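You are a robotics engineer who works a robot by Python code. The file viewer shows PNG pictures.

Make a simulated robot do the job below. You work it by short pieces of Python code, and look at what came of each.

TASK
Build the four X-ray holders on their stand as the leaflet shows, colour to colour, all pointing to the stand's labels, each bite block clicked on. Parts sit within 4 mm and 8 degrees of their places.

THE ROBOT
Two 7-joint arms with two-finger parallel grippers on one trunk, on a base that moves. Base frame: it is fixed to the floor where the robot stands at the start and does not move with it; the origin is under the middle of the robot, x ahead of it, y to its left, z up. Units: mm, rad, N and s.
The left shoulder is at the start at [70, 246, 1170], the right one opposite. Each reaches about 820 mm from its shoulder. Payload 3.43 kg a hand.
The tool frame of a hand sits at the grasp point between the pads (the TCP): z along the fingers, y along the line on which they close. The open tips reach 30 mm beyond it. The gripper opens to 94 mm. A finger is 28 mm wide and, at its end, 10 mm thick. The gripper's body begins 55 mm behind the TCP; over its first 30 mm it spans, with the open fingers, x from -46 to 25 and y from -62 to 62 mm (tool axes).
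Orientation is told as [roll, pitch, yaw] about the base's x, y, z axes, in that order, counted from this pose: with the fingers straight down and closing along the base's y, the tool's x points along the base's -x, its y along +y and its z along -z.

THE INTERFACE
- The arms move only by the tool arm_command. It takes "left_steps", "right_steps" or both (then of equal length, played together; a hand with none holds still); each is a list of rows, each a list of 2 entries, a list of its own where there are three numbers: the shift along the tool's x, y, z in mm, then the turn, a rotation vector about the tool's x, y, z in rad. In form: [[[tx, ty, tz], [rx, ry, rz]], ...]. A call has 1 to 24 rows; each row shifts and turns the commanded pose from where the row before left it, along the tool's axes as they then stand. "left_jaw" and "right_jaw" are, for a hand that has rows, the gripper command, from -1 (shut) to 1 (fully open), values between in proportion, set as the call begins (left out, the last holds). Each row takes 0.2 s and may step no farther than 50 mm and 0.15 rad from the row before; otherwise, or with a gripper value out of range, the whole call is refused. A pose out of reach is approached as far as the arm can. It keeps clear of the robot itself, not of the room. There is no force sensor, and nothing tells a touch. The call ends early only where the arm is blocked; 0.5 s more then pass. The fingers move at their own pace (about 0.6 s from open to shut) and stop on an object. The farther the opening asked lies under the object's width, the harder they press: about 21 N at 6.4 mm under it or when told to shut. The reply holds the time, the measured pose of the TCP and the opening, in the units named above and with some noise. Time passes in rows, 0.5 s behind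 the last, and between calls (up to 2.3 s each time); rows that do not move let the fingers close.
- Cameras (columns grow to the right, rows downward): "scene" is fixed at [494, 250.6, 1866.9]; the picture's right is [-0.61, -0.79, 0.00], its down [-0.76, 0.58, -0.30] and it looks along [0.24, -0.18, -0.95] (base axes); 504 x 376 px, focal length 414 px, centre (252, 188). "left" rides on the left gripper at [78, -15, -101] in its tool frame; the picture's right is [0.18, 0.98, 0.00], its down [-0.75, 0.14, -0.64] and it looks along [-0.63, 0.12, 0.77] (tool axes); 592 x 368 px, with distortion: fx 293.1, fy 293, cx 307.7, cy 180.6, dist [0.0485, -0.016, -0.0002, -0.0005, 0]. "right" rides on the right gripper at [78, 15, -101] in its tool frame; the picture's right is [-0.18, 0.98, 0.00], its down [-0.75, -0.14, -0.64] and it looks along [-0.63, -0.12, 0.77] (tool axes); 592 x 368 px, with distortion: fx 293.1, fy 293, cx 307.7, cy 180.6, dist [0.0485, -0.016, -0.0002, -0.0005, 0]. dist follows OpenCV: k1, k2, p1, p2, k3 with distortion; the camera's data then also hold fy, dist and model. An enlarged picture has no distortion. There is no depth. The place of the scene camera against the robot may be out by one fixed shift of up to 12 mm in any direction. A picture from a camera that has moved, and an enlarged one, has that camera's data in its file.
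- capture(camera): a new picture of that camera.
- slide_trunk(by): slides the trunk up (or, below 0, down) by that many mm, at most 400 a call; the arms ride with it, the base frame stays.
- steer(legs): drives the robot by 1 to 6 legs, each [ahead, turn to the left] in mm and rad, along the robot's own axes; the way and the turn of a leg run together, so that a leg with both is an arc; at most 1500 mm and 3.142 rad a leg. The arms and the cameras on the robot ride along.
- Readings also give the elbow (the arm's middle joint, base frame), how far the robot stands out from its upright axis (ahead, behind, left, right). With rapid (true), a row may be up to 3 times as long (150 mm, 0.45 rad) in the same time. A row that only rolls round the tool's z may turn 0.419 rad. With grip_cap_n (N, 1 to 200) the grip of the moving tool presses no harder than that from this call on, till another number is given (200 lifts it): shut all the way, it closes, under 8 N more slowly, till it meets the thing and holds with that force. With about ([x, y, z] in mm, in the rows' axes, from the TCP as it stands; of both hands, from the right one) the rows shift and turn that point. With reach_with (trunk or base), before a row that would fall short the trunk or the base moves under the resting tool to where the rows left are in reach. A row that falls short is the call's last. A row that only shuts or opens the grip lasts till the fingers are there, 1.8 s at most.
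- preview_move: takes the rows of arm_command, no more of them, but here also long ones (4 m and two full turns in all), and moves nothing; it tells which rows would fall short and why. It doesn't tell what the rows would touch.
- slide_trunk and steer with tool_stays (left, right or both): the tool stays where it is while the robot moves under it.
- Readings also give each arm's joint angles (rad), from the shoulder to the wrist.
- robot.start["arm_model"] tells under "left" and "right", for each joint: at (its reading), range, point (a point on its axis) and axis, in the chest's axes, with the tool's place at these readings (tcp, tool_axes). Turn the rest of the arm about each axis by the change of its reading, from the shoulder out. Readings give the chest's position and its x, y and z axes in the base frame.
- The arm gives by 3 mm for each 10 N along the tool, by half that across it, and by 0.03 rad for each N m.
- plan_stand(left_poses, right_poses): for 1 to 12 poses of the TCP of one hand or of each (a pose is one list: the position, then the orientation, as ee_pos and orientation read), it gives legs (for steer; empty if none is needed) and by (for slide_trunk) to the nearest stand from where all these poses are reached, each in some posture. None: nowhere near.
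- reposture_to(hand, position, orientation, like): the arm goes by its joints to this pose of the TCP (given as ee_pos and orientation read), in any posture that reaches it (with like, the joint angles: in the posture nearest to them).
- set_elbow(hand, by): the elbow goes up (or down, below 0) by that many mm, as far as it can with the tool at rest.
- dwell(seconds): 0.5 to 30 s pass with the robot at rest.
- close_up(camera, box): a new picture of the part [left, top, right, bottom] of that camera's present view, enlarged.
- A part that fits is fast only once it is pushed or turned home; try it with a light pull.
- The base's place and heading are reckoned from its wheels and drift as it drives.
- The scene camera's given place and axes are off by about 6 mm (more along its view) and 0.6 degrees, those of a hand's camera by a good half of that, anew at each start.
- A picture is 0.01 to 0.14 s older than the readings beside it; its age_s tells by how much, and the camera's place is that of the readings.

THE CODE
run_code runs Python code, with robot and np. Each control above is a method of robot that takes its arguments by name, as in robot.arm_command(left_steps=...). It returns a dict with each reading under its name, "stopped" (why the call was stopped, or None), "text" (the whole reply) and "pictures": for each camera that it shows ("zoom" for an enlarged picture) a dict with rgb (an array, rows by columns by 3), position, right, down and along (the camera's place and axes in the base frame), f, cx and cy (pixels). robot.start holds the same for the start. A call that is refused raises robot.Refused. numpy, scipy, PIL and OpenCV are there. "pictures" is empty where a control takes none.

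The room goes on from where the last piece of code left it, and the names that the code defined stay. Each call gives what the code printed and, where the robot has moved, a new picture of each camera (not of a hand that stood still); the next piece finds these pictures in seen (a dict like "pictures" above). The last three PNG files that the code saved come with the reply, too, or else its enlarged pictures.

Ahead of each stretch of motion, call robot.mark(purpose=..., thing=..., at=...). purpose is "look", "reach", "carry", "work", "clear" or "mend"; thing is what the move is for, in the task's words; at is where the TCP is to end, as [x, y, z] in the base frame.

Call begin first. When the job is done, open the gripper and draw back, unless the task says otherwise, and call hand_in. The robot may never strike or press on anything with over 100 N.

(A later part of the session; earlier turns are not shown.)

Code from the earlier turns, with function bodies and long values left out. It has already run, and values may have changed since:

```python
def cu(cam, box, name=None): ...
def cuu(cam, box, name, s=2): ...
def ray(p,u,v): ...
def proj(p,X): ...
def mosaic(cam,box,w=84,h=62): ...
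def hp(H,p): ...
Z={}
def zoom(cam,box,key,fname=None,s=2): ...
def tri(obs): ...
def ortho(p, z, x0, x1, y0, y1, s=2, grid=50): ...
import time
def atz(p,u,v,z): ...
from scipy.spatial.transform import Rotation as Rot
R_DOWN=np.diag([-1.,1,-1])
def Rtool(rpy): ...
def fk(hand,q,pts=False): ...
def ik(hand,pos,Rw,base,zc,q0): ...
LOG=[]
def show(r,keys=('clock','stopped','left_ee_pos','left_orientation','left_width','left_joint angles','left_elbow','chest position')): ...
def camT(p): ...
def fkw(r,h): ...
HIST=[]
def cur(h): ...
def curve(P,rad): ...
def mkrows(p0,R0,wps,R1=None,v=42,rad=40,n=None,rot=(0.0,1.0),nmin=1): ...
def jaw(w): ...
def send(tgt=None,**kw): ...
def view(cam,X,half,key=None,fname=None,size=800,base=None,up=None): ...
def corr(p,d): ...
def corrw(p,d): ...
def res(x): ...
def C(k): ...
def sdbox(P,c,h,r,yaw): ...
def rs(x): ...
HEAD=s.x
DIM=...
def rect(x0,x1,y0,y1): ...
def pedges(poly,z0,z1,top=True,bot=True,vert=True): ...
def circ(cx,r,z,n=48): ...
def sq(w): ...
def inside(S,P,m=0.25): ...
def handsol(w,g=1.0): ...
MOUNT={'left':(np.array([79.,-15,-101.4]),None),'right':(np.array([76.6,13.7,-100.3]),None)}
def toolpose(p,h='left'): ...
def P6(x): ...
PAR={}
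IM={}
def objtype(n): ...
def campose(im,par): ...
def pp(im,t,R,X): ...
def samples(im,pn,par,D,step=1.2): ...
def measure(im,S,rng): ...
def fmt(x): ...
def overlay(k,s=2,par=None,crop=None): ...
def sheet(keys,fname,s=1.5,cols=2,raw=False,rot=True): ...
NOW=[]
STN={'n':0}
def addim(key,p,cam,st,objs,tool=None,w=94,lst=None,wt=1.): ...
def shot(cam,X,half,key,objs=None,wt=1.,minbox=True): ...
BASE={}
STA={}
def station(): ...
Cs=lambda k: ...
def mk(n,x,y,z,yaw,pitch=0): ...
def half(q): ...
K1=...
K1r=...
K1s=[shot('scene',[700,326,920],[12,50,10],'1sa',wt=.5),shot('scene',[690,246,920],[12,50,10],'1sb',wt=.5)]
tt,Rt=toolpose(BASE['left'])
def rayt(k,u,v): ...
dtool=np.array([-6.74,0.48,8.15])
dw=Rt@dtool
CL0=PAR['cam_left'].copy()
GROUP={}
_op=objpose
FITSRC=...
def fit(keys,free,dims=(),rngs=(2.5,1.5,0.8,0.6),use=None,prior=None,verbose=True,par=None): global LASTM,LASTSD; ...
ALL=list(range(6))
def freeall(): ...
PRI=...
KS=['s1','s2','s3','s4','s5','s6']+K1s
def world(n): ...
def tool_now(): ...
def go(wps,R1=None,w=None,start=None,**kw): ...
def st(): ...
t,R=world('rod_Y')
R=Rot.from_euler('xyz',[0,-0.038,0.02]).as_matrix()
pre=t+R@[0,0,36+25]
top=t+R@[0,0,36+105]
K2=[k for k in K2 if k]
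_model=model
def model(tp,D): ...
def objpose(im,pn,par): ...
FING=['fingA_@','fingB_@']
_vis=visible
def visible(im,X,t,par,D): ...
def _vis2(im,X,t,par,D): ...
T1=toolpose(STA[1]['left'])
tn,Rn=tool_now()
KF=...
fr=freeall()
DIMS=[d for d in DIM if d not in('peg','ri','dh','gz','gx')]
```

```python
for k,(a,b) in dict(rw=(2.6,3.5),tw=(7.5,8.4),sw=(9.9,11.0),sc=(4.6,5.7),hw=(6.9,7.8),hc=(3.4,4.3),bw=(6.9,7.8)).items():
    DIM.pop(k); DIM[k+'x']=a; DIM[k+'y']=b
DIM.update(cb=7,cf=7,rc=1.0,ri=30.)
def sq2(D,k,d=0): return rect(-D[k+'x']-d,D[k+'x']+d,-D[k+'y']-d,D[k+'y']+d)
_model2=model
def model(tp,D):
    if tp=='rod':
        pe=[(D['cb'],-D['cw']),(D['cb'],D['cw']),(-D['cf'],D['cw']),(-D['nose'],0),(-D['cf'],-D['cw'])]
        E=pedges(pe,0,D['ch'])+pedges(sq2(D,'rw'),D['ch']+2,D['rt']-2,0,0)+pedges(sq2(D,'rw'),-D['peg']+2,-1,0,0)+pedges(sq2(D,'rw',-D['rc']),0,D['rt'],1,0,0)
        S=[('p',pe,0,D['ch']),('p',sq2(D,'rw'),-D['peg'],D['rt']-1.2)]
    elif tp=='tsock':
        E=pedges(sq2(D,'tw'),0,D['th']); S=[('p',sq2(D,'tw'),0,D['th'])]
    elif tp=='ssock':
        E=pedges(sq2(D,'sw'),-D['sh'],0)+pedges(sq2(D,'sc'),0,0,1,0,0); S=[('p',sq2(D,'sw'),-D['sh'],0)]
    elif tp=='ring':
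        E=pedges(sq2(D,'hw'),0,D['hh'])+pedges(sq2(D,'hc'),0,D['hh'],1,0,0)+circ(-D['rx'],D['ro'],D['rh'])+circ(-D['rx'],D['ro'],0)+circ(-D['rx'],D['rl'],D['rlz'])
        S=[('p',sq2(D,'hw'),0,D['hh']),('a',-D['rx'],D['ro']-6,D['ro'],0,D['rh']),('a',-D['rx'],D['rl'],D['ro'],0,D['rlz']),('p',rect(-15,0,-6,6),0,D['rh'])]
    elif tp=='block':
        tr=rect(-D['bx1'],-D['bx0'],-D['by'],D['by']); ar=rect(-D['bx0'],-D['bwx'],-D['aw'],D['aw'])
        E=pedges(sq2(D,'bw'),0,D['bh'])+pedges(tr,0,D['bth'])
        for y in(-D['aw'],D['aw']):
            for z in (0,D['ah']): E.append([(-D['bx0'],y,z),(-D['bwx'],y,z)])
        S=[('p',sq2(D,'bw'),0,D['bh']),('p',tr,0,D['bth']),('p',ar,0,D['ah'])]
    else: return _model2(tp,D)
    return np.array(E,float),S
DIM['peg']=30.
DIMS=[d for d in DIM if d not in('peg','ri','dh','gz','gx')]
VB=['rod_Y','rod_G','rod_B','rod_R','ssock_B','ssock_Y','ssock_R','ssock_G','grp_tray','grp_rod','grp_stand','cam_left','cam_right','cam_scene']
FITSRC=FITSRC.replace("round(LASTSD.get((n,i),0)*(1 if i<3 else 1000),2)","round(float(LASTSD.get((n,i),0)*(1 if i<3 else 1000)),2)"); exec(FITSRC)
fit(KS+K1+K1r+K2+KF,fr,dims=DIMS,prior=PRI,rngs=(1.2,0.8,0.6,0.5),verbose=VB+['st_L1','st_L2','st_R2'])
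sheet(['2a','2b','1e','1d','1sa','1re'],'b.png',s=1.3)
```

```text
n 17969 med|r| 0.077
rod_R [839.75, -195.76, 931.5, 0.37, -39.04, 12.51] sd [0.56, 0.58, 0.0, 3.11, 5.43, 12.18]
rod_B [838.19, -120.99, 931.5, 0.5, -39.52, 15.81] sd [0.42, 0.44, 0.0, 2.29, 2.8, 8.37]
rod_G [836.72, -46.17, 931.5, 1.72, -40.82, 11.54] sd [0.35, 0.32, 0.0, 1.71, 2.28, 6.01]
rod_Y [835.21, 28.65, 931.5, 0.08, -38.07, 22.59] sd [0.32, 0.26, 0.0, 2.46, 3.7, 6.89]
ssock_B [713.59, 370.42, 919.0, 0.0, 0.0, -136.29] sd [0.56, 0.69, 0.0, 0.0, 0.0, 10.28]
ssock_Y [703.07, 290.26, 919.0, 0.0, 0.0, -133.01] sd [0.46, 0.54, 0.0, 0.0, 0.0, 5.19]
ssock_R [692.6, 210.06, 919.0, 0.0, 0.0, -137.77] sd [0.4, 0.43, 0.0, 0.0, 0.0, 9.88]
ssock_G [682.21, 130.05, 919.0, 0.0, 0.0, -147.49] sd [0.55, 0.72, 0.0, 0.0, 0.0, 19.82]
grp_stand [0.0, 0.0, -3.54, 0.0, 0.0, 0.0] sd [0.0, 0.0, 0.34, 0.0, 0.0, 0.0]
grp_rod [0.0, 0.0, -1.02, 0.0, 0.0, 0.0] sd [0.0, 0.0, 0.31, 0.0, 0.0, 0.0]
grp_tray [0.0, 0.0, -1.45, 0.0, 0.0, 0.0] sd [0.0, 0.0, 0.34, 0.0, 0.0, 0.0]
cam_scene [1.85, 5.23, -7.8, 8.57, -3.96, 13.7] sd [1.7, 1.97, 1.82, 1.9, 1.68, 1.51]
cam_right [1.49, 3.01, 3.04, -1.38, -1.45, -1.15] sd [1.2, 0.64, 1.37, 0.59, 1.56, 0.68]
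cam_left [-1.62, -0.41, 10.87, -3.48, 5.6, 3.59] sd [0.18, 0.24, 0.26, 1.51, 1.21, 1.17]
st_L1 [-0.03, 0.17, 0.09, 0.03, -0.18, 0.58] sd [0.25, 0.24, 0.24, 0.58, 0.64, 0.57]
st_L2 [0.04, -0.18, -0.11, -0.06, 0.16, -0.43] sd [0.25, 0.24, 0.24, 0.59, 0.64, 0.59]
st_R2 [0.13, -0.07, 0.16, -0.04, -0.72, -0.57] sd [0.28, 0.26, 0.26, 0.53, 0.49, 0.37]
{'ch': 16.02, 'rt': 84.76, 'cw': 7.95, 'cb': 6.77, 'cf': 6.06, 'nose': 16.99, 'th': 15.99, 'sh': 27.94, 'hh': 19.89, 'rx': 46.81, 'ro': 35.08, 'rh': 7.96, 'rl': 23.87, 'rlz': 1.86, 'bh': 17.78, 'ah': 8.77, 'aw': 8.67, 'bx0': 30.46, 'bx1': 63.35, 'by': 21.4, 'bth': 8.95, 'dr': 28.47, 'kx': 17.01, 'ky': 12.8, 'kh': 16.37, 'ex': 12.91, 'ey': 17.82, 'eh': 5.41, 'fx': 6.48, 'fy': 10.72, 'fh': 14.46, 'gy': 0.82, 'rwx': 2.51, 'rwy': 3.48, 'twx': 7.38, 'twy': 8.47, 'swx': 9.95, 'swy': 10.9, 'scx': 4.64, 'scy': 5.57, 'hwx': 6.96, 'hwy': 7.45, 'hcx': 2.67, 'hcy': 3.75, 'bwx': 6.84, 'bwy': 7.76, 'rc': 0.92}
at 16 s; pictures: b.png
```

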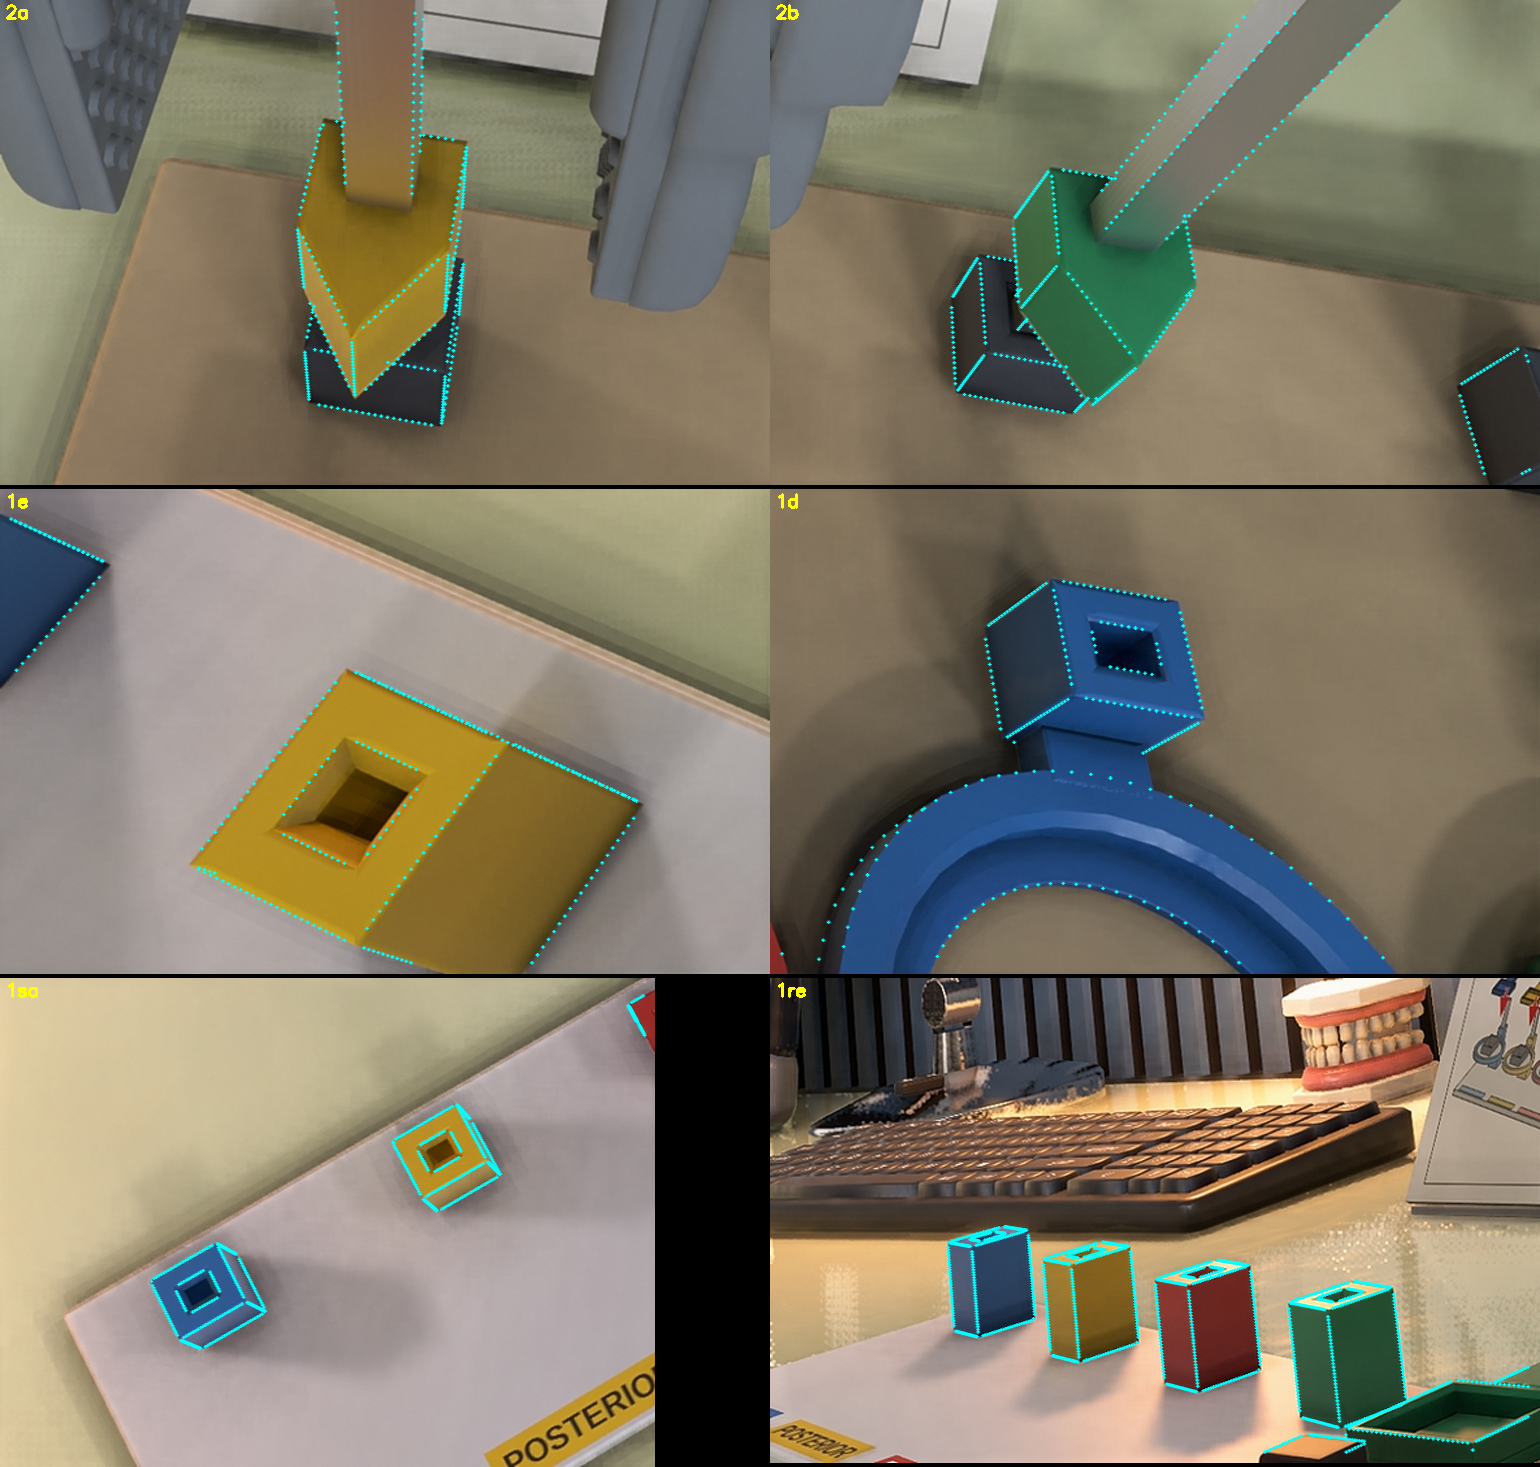

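```python
def graspT(n,off,lean=0,Rfix=None):
    t,R=world(n); R=R if Rfix is None else Rfix
    Rl=R@Rot.from_euler('y',lean).as_matrix()
    return t+R@np.array(off,float)+Rl@[0,0,30.],Rl@R_DOWN      # off = fingertip centre in the part's frame
RR=Rot.from_euler('xyz',[0,-0.0395,0.018]).as_matrix()
g,Rg=graspT('rod_Y',[0,0,6],Rfix=RR); print(g,tool_now()[0])
go([g],Rg,n=4); st()
def stfit(keys,free=None,use=None,rngs=(1.5,0.8,0.5),verbose=True,prior=None):
    n=STN['n']; fr=dict(free or {}); pr=dict(PRI); pr.update(prior or {})
    for s_ in {IM[k]['st'] for k in keys if k and IM[k]['cam']!='scene'}|{'L%d'%n}:
        k='st_'+s_; PAR.setdefault(k,np.zeros(6)); PRI.setdefault(k,(np.zeros(6),[.3,.3,.3,.0008,.0008,.0008])); pr[k]=PRI[k]; fr[k]=ALL
    fit([k for k in keys if k],fr,prior=pr,use=use,rngs=rngs,verbose=verbose)
def rel(n):
    t,R=world(n); tt,Rt=tool_now(); Rt=Rt@R_DOWN
    return np.r_[Rt.T@(t-tt),Rot.from_matrix(Rt.T@R).as_euler('xyz')]
K3=[shot('left',world('rod_Y')[0],[14,14,25],'3a'),shot('left',world('rod_G')[0]+[0,0,5],[14,14,35],'3b'),shot('right',world('rod_Y')[0]+[0,0,25],[20,30,58],'3r',wt=.6)]
stfit(K3); print(fmt(rel('rod_Y'))); sheet(K3,'a.png',s=1.2)
```

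```text
[833.79  28.62 966.45] [830.18  28.46 993.47]
t 17.8 L [835.   28.4 965.9] [  1. -42.  17.] w 41.7 stopped None ["left joints allow a turn about the tool's z of: [4.363, -2.793]"]
station 3 tool by cam [835.57  28.71 966.51] [  3.4 -43.9  18.7] right cam [ 271.6 -434.4 1048.3] [718.5 644.1 262.5]
  err [1.78 0.09 0.06] [ 3.5 -4.3  0.9]
n 1340 med|r| 0.078
st_L3 [-0.39, -0.35, 0.03, -0.44, 0.41, -0.23] sd [0.11, 0.1, 0.14, 0.64, 0.71, 0.67]
st_R3 [0.12, -0.07, 0.16, 0.04, -0.95, -0.64] sd [0.28, 0.27, 0.26, 0.58, 0.52, 0.39]
[ -1.49   0.24 -35.99  -2.73   5.4    4.05]
at 18 s; pictures: scene, left, a.png
```

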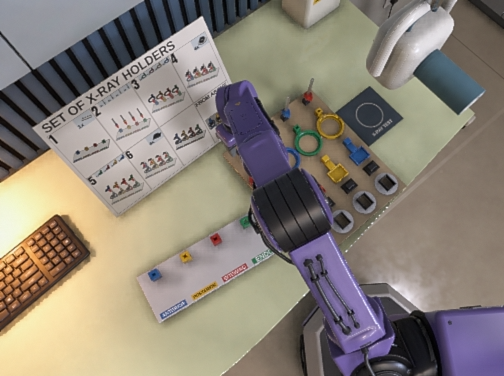

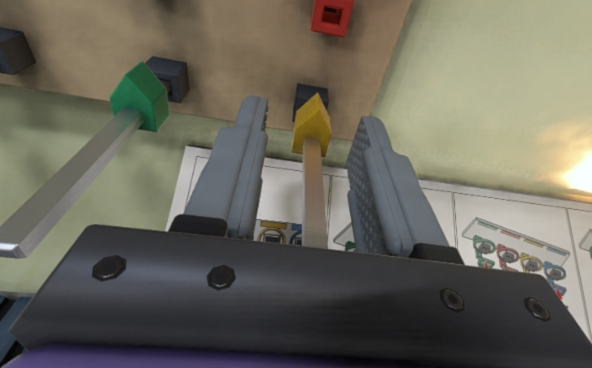

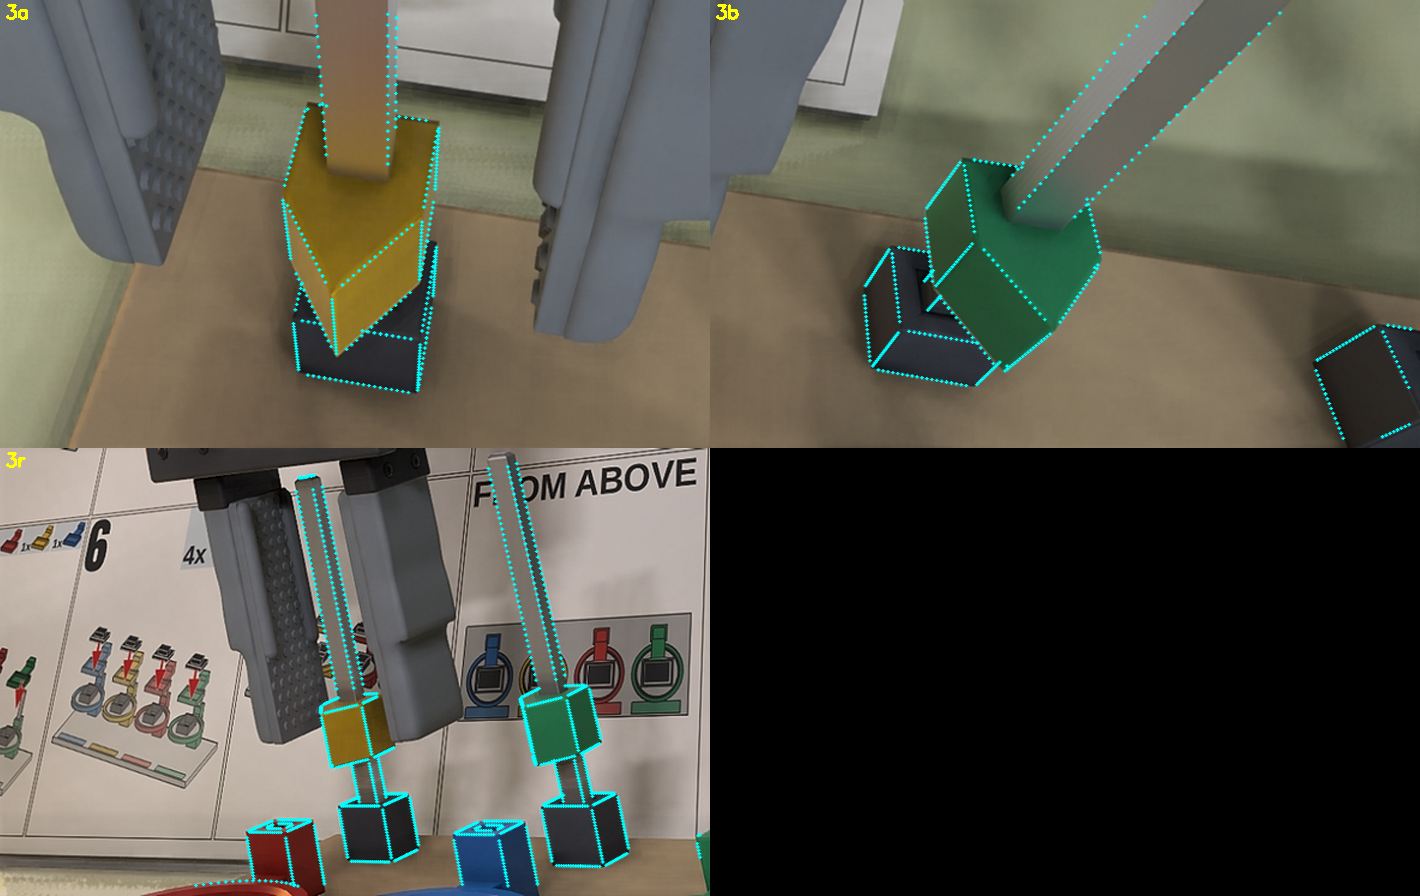

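```python
for k in ['2a','2e','2fA','3a','3b']: print(k,IM[k]['t'],IM[k]['R'][:,2]*1000,IM[k]['pic']['age_s'])
print(seen['left']['position'],seen['left']['along']*1000)
b=robot.capture(camera='left')['pictures']['left']; print(b['position'],b['along']*1000)
for rr in LOG[-4:]:
    a,b=fkw(rr,'left'); print(rr['clock'],rr['left_ee_pos'],a,b*1000,rr['left_joint angles'],rr['chest position'])
```

```text
2a [ 747.8   12.5 1092.1] [ 655.89  127.07 -744.09] 0.127
2e [ 747.8   12.5 1092.1] [ 655.89  127.07 -744.09] 0.127
2fA [ 747.8   12.5 1092.1] [ 655.89  127.07 -744.09] 0.127
3a [ 752.5   11.8 1064.3] [ 661.3   132.57 -738.31] 0.127
3b [ 752.5   11.8 1064.3] [ 661.3   132.57 -738.31] 0.127
[ 752.5   11.8 1064.3] [ 661.3  132.5 -738.3]
[ 752.5   11.8 1064.3] [ 661.3  132.5 -738.3]
10.2 [757.2, 105.8, 1088.9] [ 756.57  106.54 1089.36] [-7.5   1.67 17.31] [2.962, 0.435, -0.339, 1.787, -0.038, -1.243, 0.717] [136.9, -26.8, 1170.3]
14.7 [757.0, 106.0, 1088.9] [ 756.97  106.96 1089.78] [-7.13  0.45 19.97] [2.962, 0.435, -0.339, 1.785, -0.038, -1.244, 0.719] [136.8, -26.9, 1170.1]
16.5 [830.5, 27.4, 994.3] [829.82  27.91 993.24] [ -6.97 -36.61  19.08] [2.47, 0.426, -0.124, 1.478, -0.033, -1.059, 0.719] [136.8, -27.1, 1170.1]
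17.8 [835.0, 28.4, 965.9] [834.88  28.48 966.77] [  2.62 -42.64  17.63] [2.4, 0.428, -0.117, 1.456, -0.051, -1.002, 0.7] [136.8, -27.1, 1170.1]
at 18 s; pictures: none, as the robot has not moved
```

```python
Z6=[[0,0,0],[0,0,0]]
def grip(w=None,cap=None):
    a=dict(left_steps=[Z6],left_jaw=-1. if w is None else jaw(w))
    if cap: a['grip_cap_n']=cap
    return send(None,**a)
def take(n):
    h=n+'@'; PAR[h]=rel(n); PAR[h][1]=0; PAR[h][3]=0; PAR[h][5]=0; NOW[NOW.index(n)]=h; return h
def heldw(h):
    tt,Rt=tool_now(); Rt=Rt@R_DOWN; t,R=P6(PAR[h]); return tt+Rt@t,Rt@R
r=grip(); st(); h=take('rod_Y'); print(fmt(PAR[h]))
K=[shot('left',heldw(h)[0],[14,14,25],'4a'),shot('left',world('rod_G')[0]+[0,0,5],[14,14,35],'4b'),shot('right',heldw(h)[0]+[0,0,25],[20,30,58],'4r',wt=.6)]
stfit(K,{h:ALL}); sheet(K,'a.png',s=1.2)
```

```text
t 18.3 L [835.5  28.3 965.7] [  1. -42.  17.] w 15.0 stopped None ["left joints allow a turn about the tool's z of: [4.363, -2.793]"]
station 4 tool by cam [836.04  28.59 966.29] [  3.2 -43.6  18.8] right cam [ 271.7 -434.3 1048.4] [718.5 644.1 262.4]
[ -2.39   0.   -35.74   0.     5.56   0.  ]
n 1159 med|r| 0.085
rod_Y@ [-1.68, -0.05, -35.56, 2.29, 5.03, -11.33] sd [0.24, 0.22, 0.28, 7.64, 10.92, 14.09]
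st_R4 [0.11, -0.07, 0.15, 0.06, -0.89, -0.6] sd [0.28, 0.27, 0.26, 0.6, 0.54, 0.4]
st_L4 [-0.57, -0.25, -0.04, -0.22, 0.59, -0.29] sd [0.13, 0.12, 0.17, 0.66, 0.71, 0.69]
at 18 s; pictures: scene, left, a.png
```

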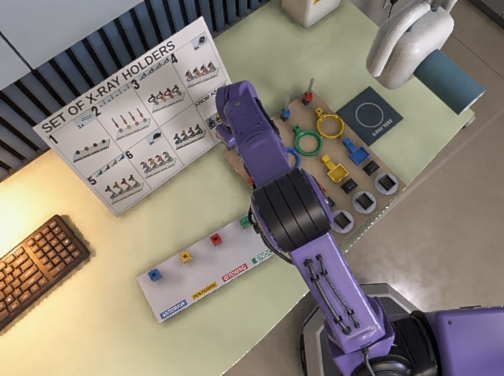

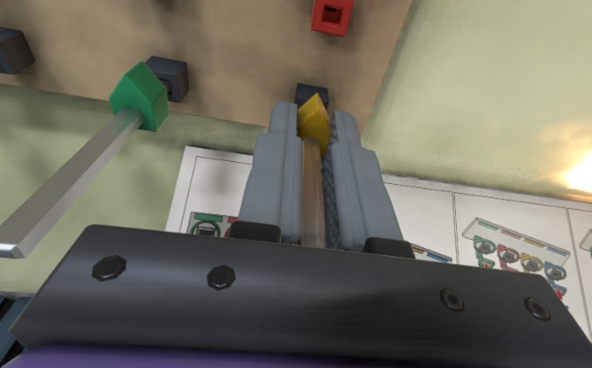

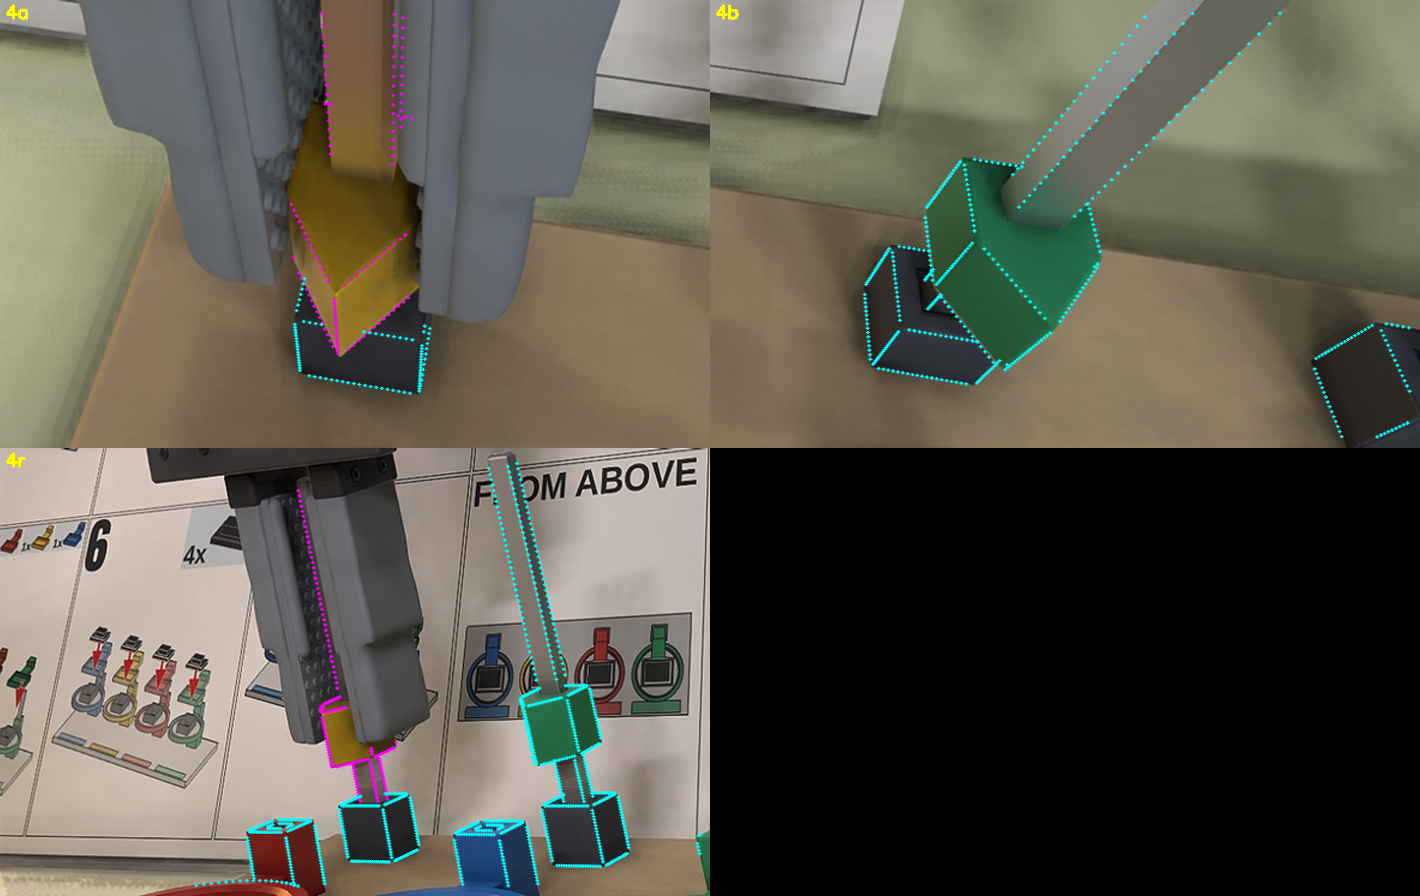

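```python
ta,Ra=tool_now(); CMD=[ta-np.array([0.6,0.3,0.0]),Rot.from_rotvec([-0.001,0.002,0]).as_matrix()@Ra]
def go(wps,R1=None,w=None,cap=None,tail=0,head=0,check=True,**kw):
    p0,Rc=CMD; R1=Rc if R1 is None else R1
    rows=[Z6]*head+mkrows(p0,Rc,wps,R1,**kw)+[Z6]*tail
    a=dict(left_steps=rows)
    if check:
        pv=robot.preview_move(left_steps=rows)['text']
        if 'every row is in reach' not in pv: print('NOT SENT:',pv); raise RuntimeError('preview')
    if w is not None: a['left_jaw']=jaw(w)
    if cap: a['grip_cap_n']=cap
    r=send((np.array(wps[-1],float),R1),**a); CMD[:]=[np.array(wps[-1],float),R1]
    if r['stopped'] or np.linalg.norm(np.array(r['left_ee_pos'])-CMD[0])>12: print(r['text']); raise RuntimeError('move did not end as planned')
    return r
def st(): return station()
ERR=[]
def err():
    t,R=tool_now(); e=np.r_[t-CMD[0],Rot.from_matrix(R@CMD[1].T).as_rotvec()]; ERR.append((STN['n'],e)); print('actual-cmd',fmt(e)); return e
def toolfor(h,t,R):
    """tool pose that puts held part h at pose (t,R)"""
    th,Rh=P6(PAR[h]); Rt=R@Rh.T; return np.array(t,float)-Rt@th,Rt@R_DOWN
SYAW=-0.130; RS=Rot.from_euler('z',SYAW).as_matrix()
PAR[h][3]=0.; PAR[h][5]=0.
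tp,Rp=toolfor(h,world('ssock_Y')[0]+[0,0,30+10],RS); print(tp)
up=CMD[0]+CMD[1]@[0,0,-52]
robot.mark(purpose='carry',thing='yellow indicator rod',at=(tp-[0,0,38]).tolist())
go([up,tp+[0,0,24],tp],Rp,rad=[28,22],rot=(0.1,0.9),v=40)
st()
K=[shot('left',heldw(h)[0]+[0,0,-25],[14,14,40],'5a'),shot('left',world('ssock_R')[0]+[0,0,-10],16,'5b'),shot('left',world('ssock_B')[0]+[0,0,-10],16,'5c'),shot('right',heldw(h)[0]+[0,0,10],[20,30,70],'5r',wt=.6)]
K=[k for k in K if k]; sheet(K,'a.png',s=1.3)
```

```text
[704.56 290.11 991.02]
t 21.2 L [705.8 290.9 990.2] [   1.   -7. -127.] w 15.0 stopped None ["left joints allow a turn about the tool's z of: [2.793, -3.84]"]
station 5 tool by cam [704.85 291.07 991.44] [   0.    -6.9 -126. ] right cam [ 271.6 -434.2 1048.5] [718.5 644.2 262.4]
at 21 s; pictures: scene, left, a.png
```

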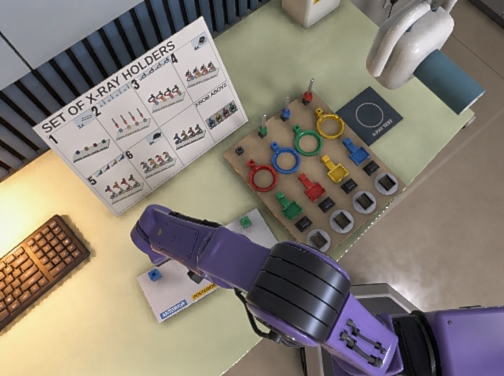

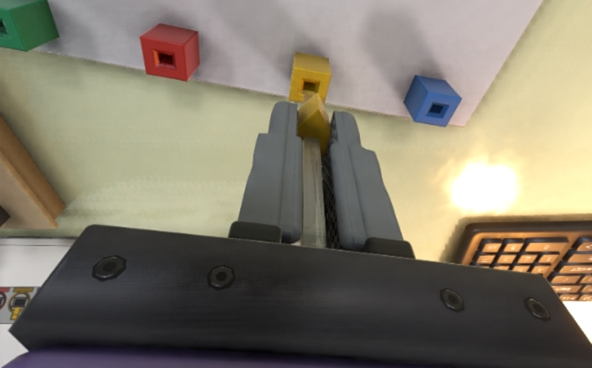

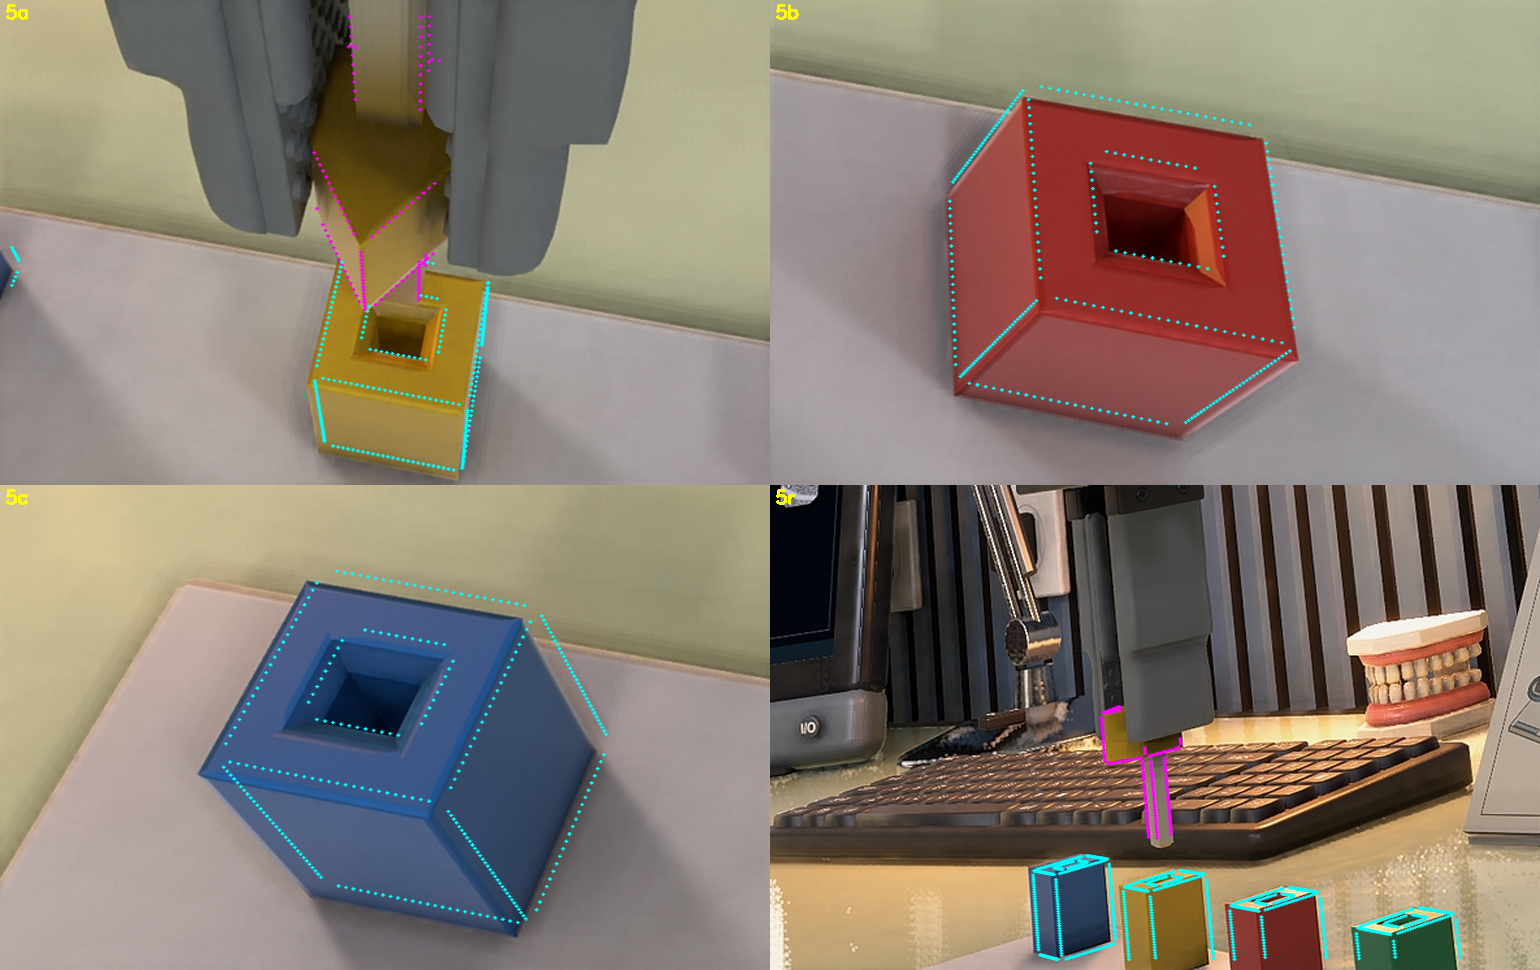

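```python
K5=K+[shot('left',world('ssock_G')[0]+[0,0,-10],16,'5d')]; K5=[k for k in K5 if k]
stfit(K5,{n:[0,1] for n in NOW if n.startswith('ssock')},rngs=(2,1.2,0.7),verbose=False)
GK=KS+K1+K1r+K2+KF+K3+['4a','4b','4r']+K5
def gfit(keys,extra=None,dims=(),verbose=VB,rngs=(0.9,0.6,0.5)):
    objs={o for k in keys for o in IM[k]['objs'] if not o.startswith('fing')}
    fr={n:([0,1,3,4,5] if objtype(n)=='rod' else [0,1,5]) for n in objs if n in GROUP}
    fr.update({n:ALL for n in objs if n not in GROUP})
    fr.update({g:[2] for g in set(GROUP.values())}); fr.update(cam_scene=ALL,cam_right=ALL,cam_left=ALL)
    for s_ in {IM[k]['st'] for k in keys if IM[k]['cam']!='scene'}|{IM[k]['lst'] for k in keys if IM[k]['cam']=='right'}:
        k='st_'+s_; PAR.setdefault(k,np.zeros(6)); PRI.setdefault(k,(np.zeros(6),[.3,.3,.3,.0008,.0008,.0008])); fr[k]=ALL
    fr.update(extra or {})
    fit(keys,fr,dims=dims,prior=PRI,rngs=rngs,verbose=verbose)
gfit(GK,dims=['swx','swy','scx','scy','sh','gy','rt'],verbose=VB+[h,'st_L1','st_L2','st_L3','st_L4','st_L5','st_R5'])
def gap(h,t,R,off):
    th,Rh=heldw(h); p=th+Rh@np.array(off,float); d=np.r_[R.T@(p-t),Rot.from_matrix(R.T@Rh).as_euler('xyz')]; print('gap',fmt(d)); return d
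err(); gap(h,world('ssock_Y')[0],RS,[0,0,-30]); sheet(K5,'a.png',s=1.2)
```

```text
n 21435 med|r| 0.085
rod_G [837.16, -45.94, 931.5, 2.0, -41.46, 12.69] sd [0.24, 0.18, 0.0, 1.37, 1.79, 4.57]
rod_B [838.74, -120.77, 931.5, 0.92, -40.12, 16.83] sd [0.3, 0.21, 0.0, 2.21, 2.71, 8.13]
ssock_G [681.09, 129.76, 919.0, 0.0, 0.0, -109.44] sd [0.26, 0.29, 0.0, 0.0, 0.0, 10.42]
ssock_R [691.49, 210.46, 919.0, 0.0, 0.0, -142.81] sd [0.26, 0.23, 0.0, 0.0, 0.0, 6.17]
rod_Y [835.53, 28.92, 931.5, -0.12, -38.41, 21.87] sd [0.21, 0.17, 0.0, 2.22, 3.33, 5.64]
rod_R [840.38, -195.61, 931.5, 0.41, -39.3, 14.94] sd [0.43, 0.27, 0.0, 3.03, 5.27, 12.25]
ssock_B [712.04, 371.02, 919.0, 0.0, 0.0, -145.69] sd [0.36, 0.29, 0.0, 0.0, 0.0, 6.8]
ssock_Y [701.54, 290.7, 919.0, 0.0, 0.0, -118.82] sd [0.3, 0.23, 0.0, 0.0, 0.0, 7.79]
rod_Y@ [-1.5, -0.05, -35.84, 0.41, 3.01, -8.56] sd [0.18, 0.14, 0.27, 5.27, 7.38, 9.84]
grp_stand [0.0, 0.0, -3.39, 0.0, 0.0, 0.0] sd [0.0, 0.0, 0.21, 0.0, 0.0, 0.0]
grp_rod [0.0, 0.0, -0.99, 0.0, 0.0, 0.0] sd [0.0, 0.0, 0.19, 0.0, 0.0, 0.0]
grp_tray [0.0, 0.0, -1.44, 0.0, 0.0, 0.0] sd [0.0, 0.0, 0.2, 0.0, 0.0, 0.0]
cam_scene [2.06, 4.43, -8.36, 7.92, -4.49, 12.87] sd [1.74, 1.9, 0.68, 1.83, 1.7, 1.12]
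cam_right [0.38, 3.41, 3.13, -1.35, 0.06, -2.03] sd [0.93, 0.44, 0.53, 0.58, 1.22, 0.74]
cam_left [-1.77, -0.44, 10.72, -4.0, 6.82, 2.64] sd [0.16, 0.21, 0.16, 1.31, 1.05, 0.91]
st_L3 [-0.12, -0.09, 0.04, -0.22, 0.15, -0.01] sd [0.18, 0.17, 0.19, 0.67, 0.73, 0.69]
st_R5 [-0.03, -0.01, -0.1, -0.64, 0.3, 0.3] sd [0.28, 0.29, 0.27, 0.54, 0.69, 0.5]
st_L4 [-0.33, 0.02, 0.05, 0.09, 0.34, -0.05] sd [0.19, 0.18, 0.19, 0.68, 0.73, 0.71]
st_L2 [0.3, 0.07, -0.08, 0.11, -0.08, -0.31] sd [0.18, 0.17, 0.17, 0.56, 0.62, 0.55]
st_L5 [0.15, -0.28, -0.22, -0.34, 0.06, -0.19] sd [0.25, 0.22, 0.21, 0.71, 0.75, 0.71]
st_L1 [0.01, 0.28, 0.19, 0.28, -0.37, 0.71] sd [0.2, 0.19, 0.17, 0.52, 0.61, 0.52]
{'swx': 9.94, 'swy': 10.93, 'scx': 4.75, 'scy': 5.6, 'sh': 27.79, 'gy': 0.86, 'rt': 84.82}
actual-cmd [ 0.43  0.62  0.2  -0.55 -1.74  3.78]
gap [ 2.27  0.42  9.77  0.14 -3.82 -4.77]
at 21 s; pictures: a.png
```

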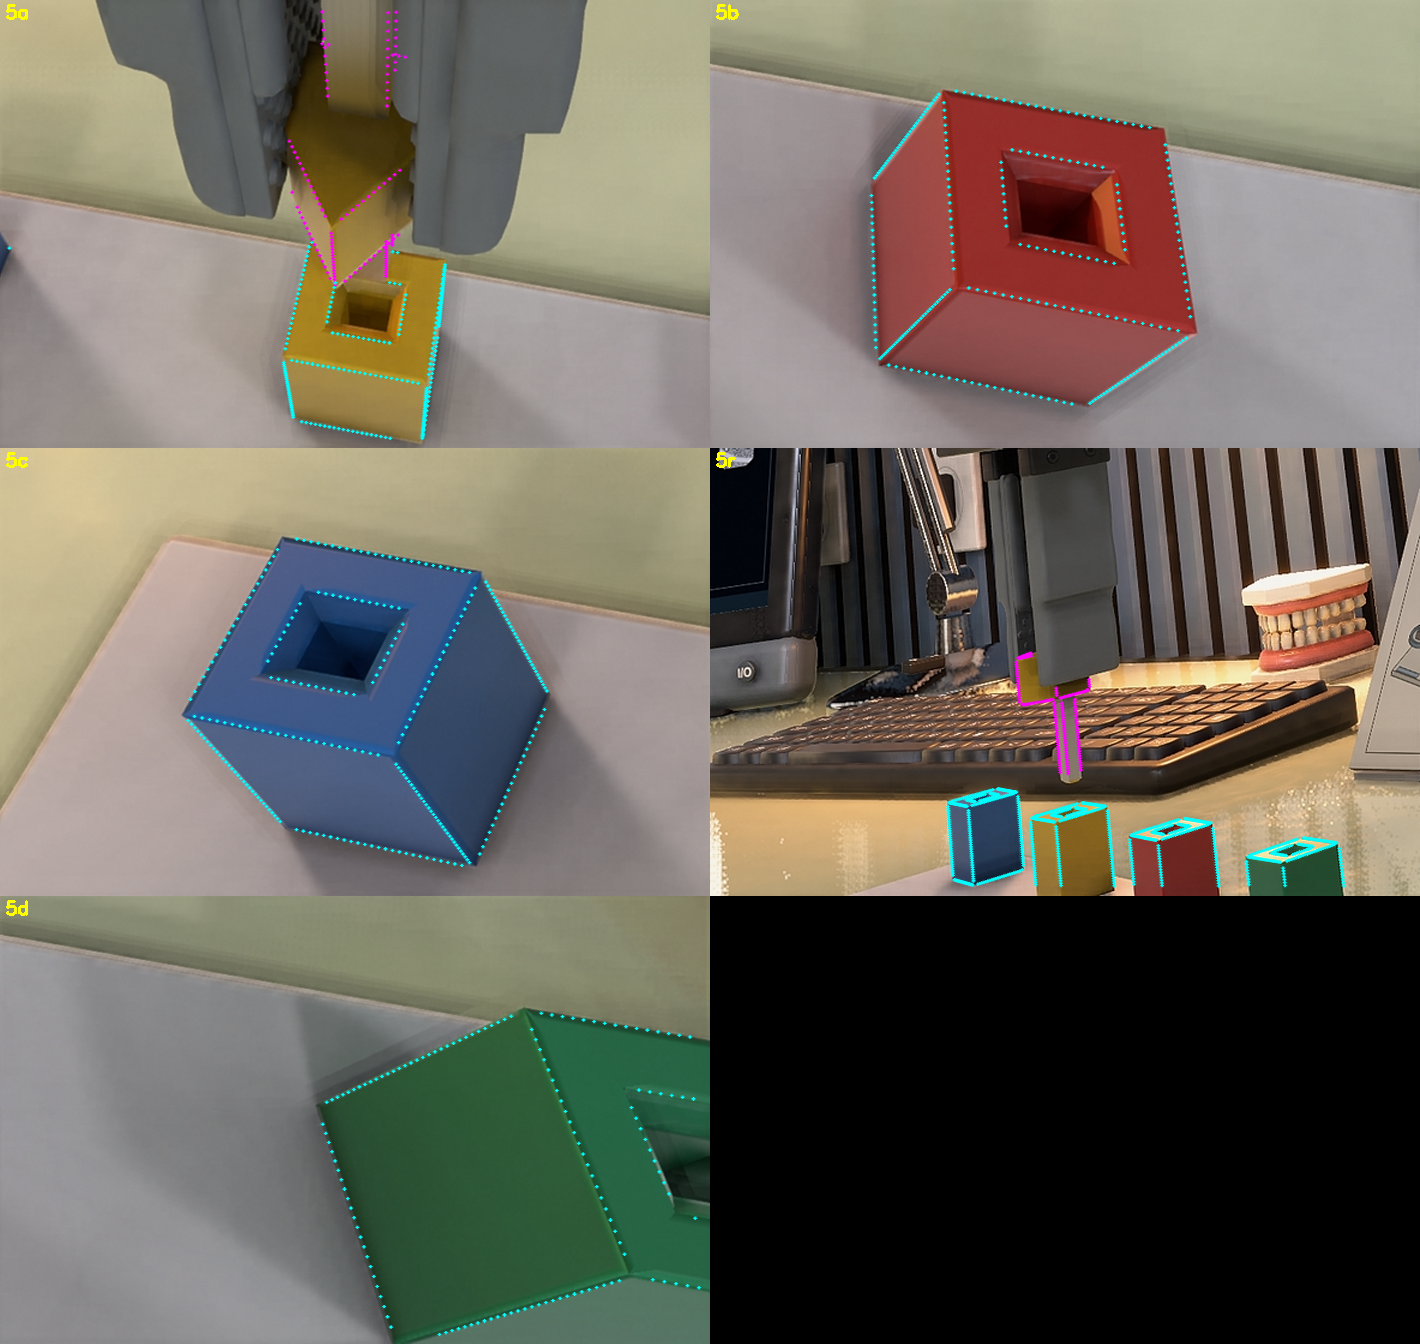

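```python
SYAW=-0.1276; RS=Rot.from_euler('z',SYAW).as_matrix()
for n in NOW:
    if n.startswith('ssock'): PAR[n][5]=SYAW
PAR[h][5]=0; PAR[h][3]=0
def aim(h,t,R,k=0.5):
    tp,Rp=toolfor(h,t,R); e=ERR[-1][1]*k
    return tp-e[:3],Rot.from_rotvec(-e[3:]).as_matrix()@Rp
s0=world('ssock_Y')[0]
a,Ra=aim(h,s0+[0,0,30+4],RS); b,_=aim(h,s0+[0,0,30-6],RS)
go([a,b],Ra,n=5,rad=2,rot=(0,0.4)); st()
K=[shot('left',heldw(h)[0]+[0,0,-15],[14,14,35],'6a'),shot('left',world('ssock_R')[0]+[0,0,-10],16,'6b'),shot('left',world('ssock_B')[0]+[0,0,-10],16,'6c'),shot('right',heldw(h)[0]+[0,0,0],[20,30,60],'6r',wt=.6)]
HP=lambda h:{h:(PAR[h].copy(),[.5,.15,.5,.003,.01,.004])}
stfit(K,{h:ALL},prior=HP(h)); err(); gap(h,s0,RS,[0,0,-30]); sheet([K[0],K[3]],'a.png',s=1.3)
```

```text
t 22.7 L [702.5 290.  976.3] [   2.   -9. -127.] w 15.0 stopped None ["left joints allow a turn about the tool's z of: [2.793, -3.84]"]
station 6 tool by cam [703.29 288.62 977.22] [   2.1   -9.9 -127.4] right cam [ 271.7 -433.9 1048.6] [718.4 644.4 262.1]
n 1426 med|r| 0.111
rod_Y@ [-1.6, -0.04, -35.7, -0.17, 3.12, -0.31] sd [0.14, 0.09, 0.21, 2.6, 6.38, 3.78]
st_R6 [-0.01, -0.02, -0.01, -0.31, 0.05, 0.56] sd [0.28, 0.28, 0.25, 0.41, 0.65, 0.33]
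st_L6 [-0.57, 1.25, 0.08, 1.37, 0.74, 1.03] sd [0.13, 0.14, 0.12, 0.66, 0.71, 0.54]
actual-cmd [-0.09 -0.17  1.9   2.25 -7.25  3.12]
gap [ 0.06 -0.29 -4.07  3.15 -5.89  0.91]
at 23 s; pictures: scene, left, a.png
```

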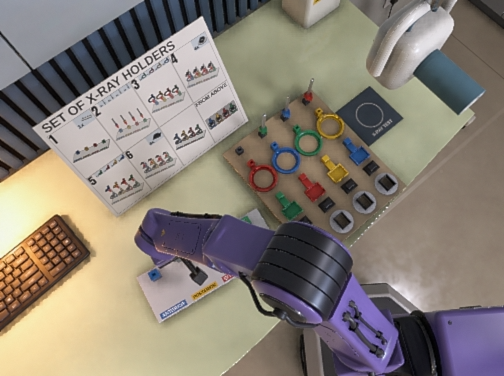

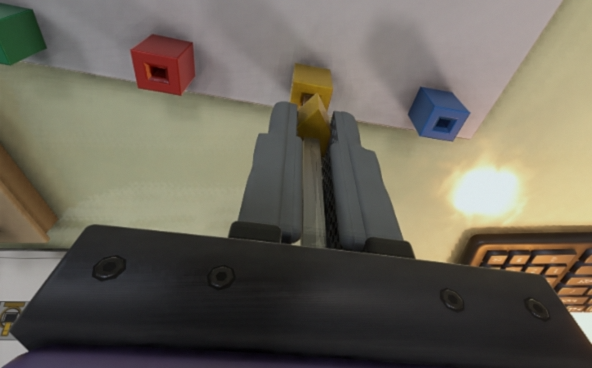

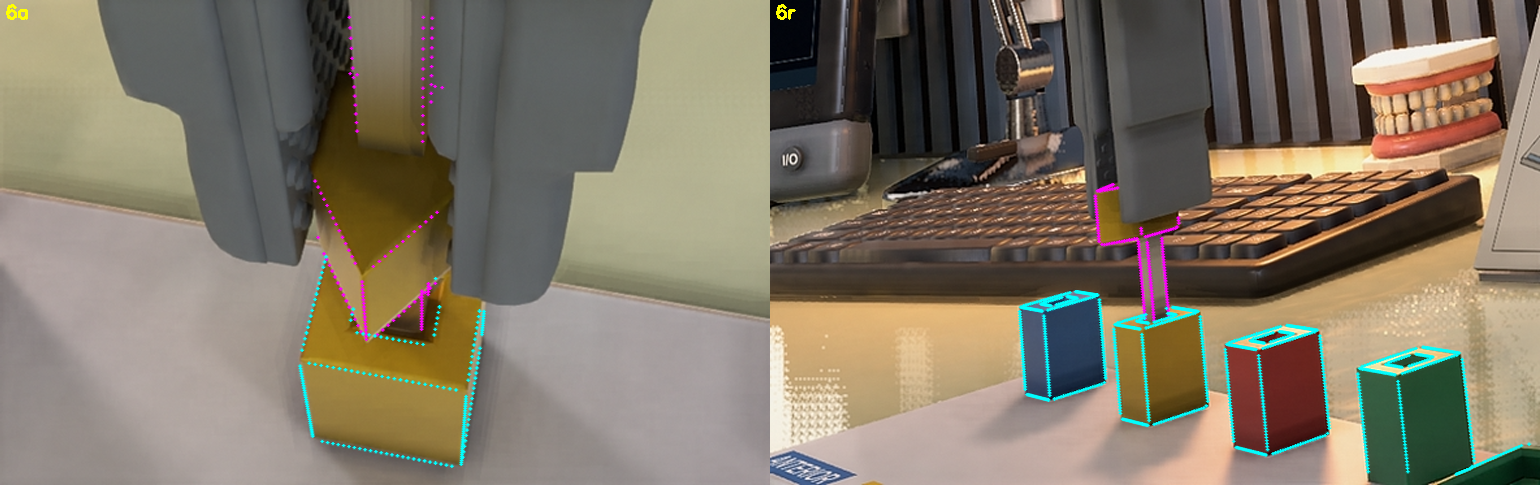

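```python
st()
K=[shot('left',heldw(h)[0]+[0,0,-15],[14,14,35],'7a'),shot('left',world('ssock_R')[0]+[0,0,-10],16,'7b'),shot('left',world('ssock_B')[0]+[0,0,-10],16,'7c'),shot('right',heldw(h)[0]+[0,0,0],[20,30,60],'7r',wt=.6)]
stfit(K,{h:ALL},prior=HP(h)); err(); gap(h,s0,RS,[0,0,-30])
ks=shot('scene',world('ssock_G')[0],20,'7s'); ks2=shot('scene',world('ssock_B')[0],20,'7s2')
sheet([ks,ks2],'a.png',s=2)
for rr in LOG[-2:]:
    a,b=fkw(rr,'left'); print(rr['clock'],rr['left_ee_pos'],a,b*1000,rr['left_joint angles'],rr['chest position'],rr['left_elbow'])
```

```text
station 7 tool by cam [703.29 288.62 977.22] [   2.1   -9.9 -127.4] right cam [ 271.7 -433.9 1048.6] [718.4 644.4 262.1]
n 1424 med|r| 0.111
rod_Y@ [-1.61, -0.04, -35.67, -0.25, 3.16, -0.51] sd [0.14, 0.09, 0.21, 2.61, 6.38, 3.78]
st_R7 [-0.01, -0.02, -0.01, -0.31, 0.04, 0.57] sd [0.28, 0.28, 0.25, 0.41, 0.65, 0.33]
st_L7 [-0.57, 1.25, 0.07, 1.37, 0.74, 1.04] sd [0.13, 0.14, 0.12, 0.66, 0.71, 0.54]
actual-cmd [-0.08 -0.17  1.88  2.25 -7.24  3.12]
gap [ 0.05 -0.29 -4.05  3.07 -5.85  0.71]
21.2 [705.8, 290.9, 990.2] [704.91 290.42 991.59] [  -0.09   -8.56 -126.88] [2.866, 0.391, -0.932, 1.95, 0.222, -0.826, -0.307] [136.8, -26.9, 1170.1] [476.8, 197.3, 1412.0]
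22.7 [702.5, 290.0, 976.3] [702.81 289.97 977.11] [   1.41   -9.87 -125.85] [2.775, 0.365, -0.942, 1.962, 0.36, -0.782, -0.435] [136.9, -26.6, 1170.2] [498.0, 179.5, 1406.5]
at 23 s; pictures: none, as the robot has not moved
```

```python
def stfit(keys,free=None,use=None,rngs=(2.0,1.0,0.5),verbose=True,prior=None):
    n=STN['n']; fr=dict(free or {}); pr=dict(PRI); pr.update(prior or {})
    for s_ in {IM[k]['st'] for k in keys if k and IM[k]['cam']!='scene'}|{'L%d'%n}:
        k='st_'+s_; PAR.setdefault(k,np.zeros(6)); PRI.setdefault(k,(np.zeros(6),[.7,.7,.6,.0012,.0012,.0012] if s_[0]=='L' else [.3,.3,.3,.0008,.0008,.0008])); pr[k]=PRI[k]; fr[k]=ALL
    fit([k for k in keys if k],fr,prior=pr,use=use,rngs=rngs,verbose=verbose)
def key(s): return '%d%s'%(STN['n'],s)
def look_rod_stand(h,c,fname='a.png'):
    st(); o=[n for n in 'BYRG' if n!=c]; o.sort(key=lambda n:abs('BYRG'.index(n)-'BYRG'.index(c)))
    p=heldw(h)[0]; s0=world('ssock_'+c)[0]
    K=[shot('left',(p+s0)/2,[14,14,20+abs(p[2]-s0[2])/2],key('a'))]+[shot('left',world('ssock_'+n)[0]+[0,0,-5],17,key('b'+n)) for n in o[:2]]+[shot('right',p,[20,30,60],key('r'),wt=.6)]
    stfit(K,{h:ALL},prior=HP(h)); err(); g=gap(h,s0,RS,[0,0,-30]); sheet([K[0],K[3]],fname,s=1.3); return g
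go([CMD[0]+[0,0.2,-12]],n=3)
look_rod_stand(h,'Y')
```

```text
t 23.6 L [702.9 290.4 964.4] [   3.   -8. -127.] w 15.0 stopped None ["left joints allow a turn about the tool's z of: [2.793, -3.84]"]
station 8 tool by cam [703.67 290.92 965.1 ] [   3.3  -10.7 -126.4] right cam [ 271.8 -434.  1048.5] [718.6 644.2 262.1]
n 1462 med|r| 0.123
rod_Y@ [-1.58, -0.01, -35.68, -0.27, 2.57, -0.83] sd [0.14, 0.09, 0.22, 2.72, 7.3, 3.79]
st_R8 [0.0, -0.02, 0.01, -0.51, -0.01, 0.62] sd [0.27, 0.28, 0.25, 0.4, 0.65, 0.33]
st_L8 [-0.99, -0.63, 0.62, -0.33, 0.62, 0.04] sd [0.18, 0.2, 0.13, 0.96, 1.11, 0.68]
actual-cmd [-0.1  -0.2   2.31  1.67 -8.29  3.2 ]
gap [  0.13  -0.13 -15.63   2.61  -7.54   0.48]
at 24 s; pictures: scene, left, a.png
```

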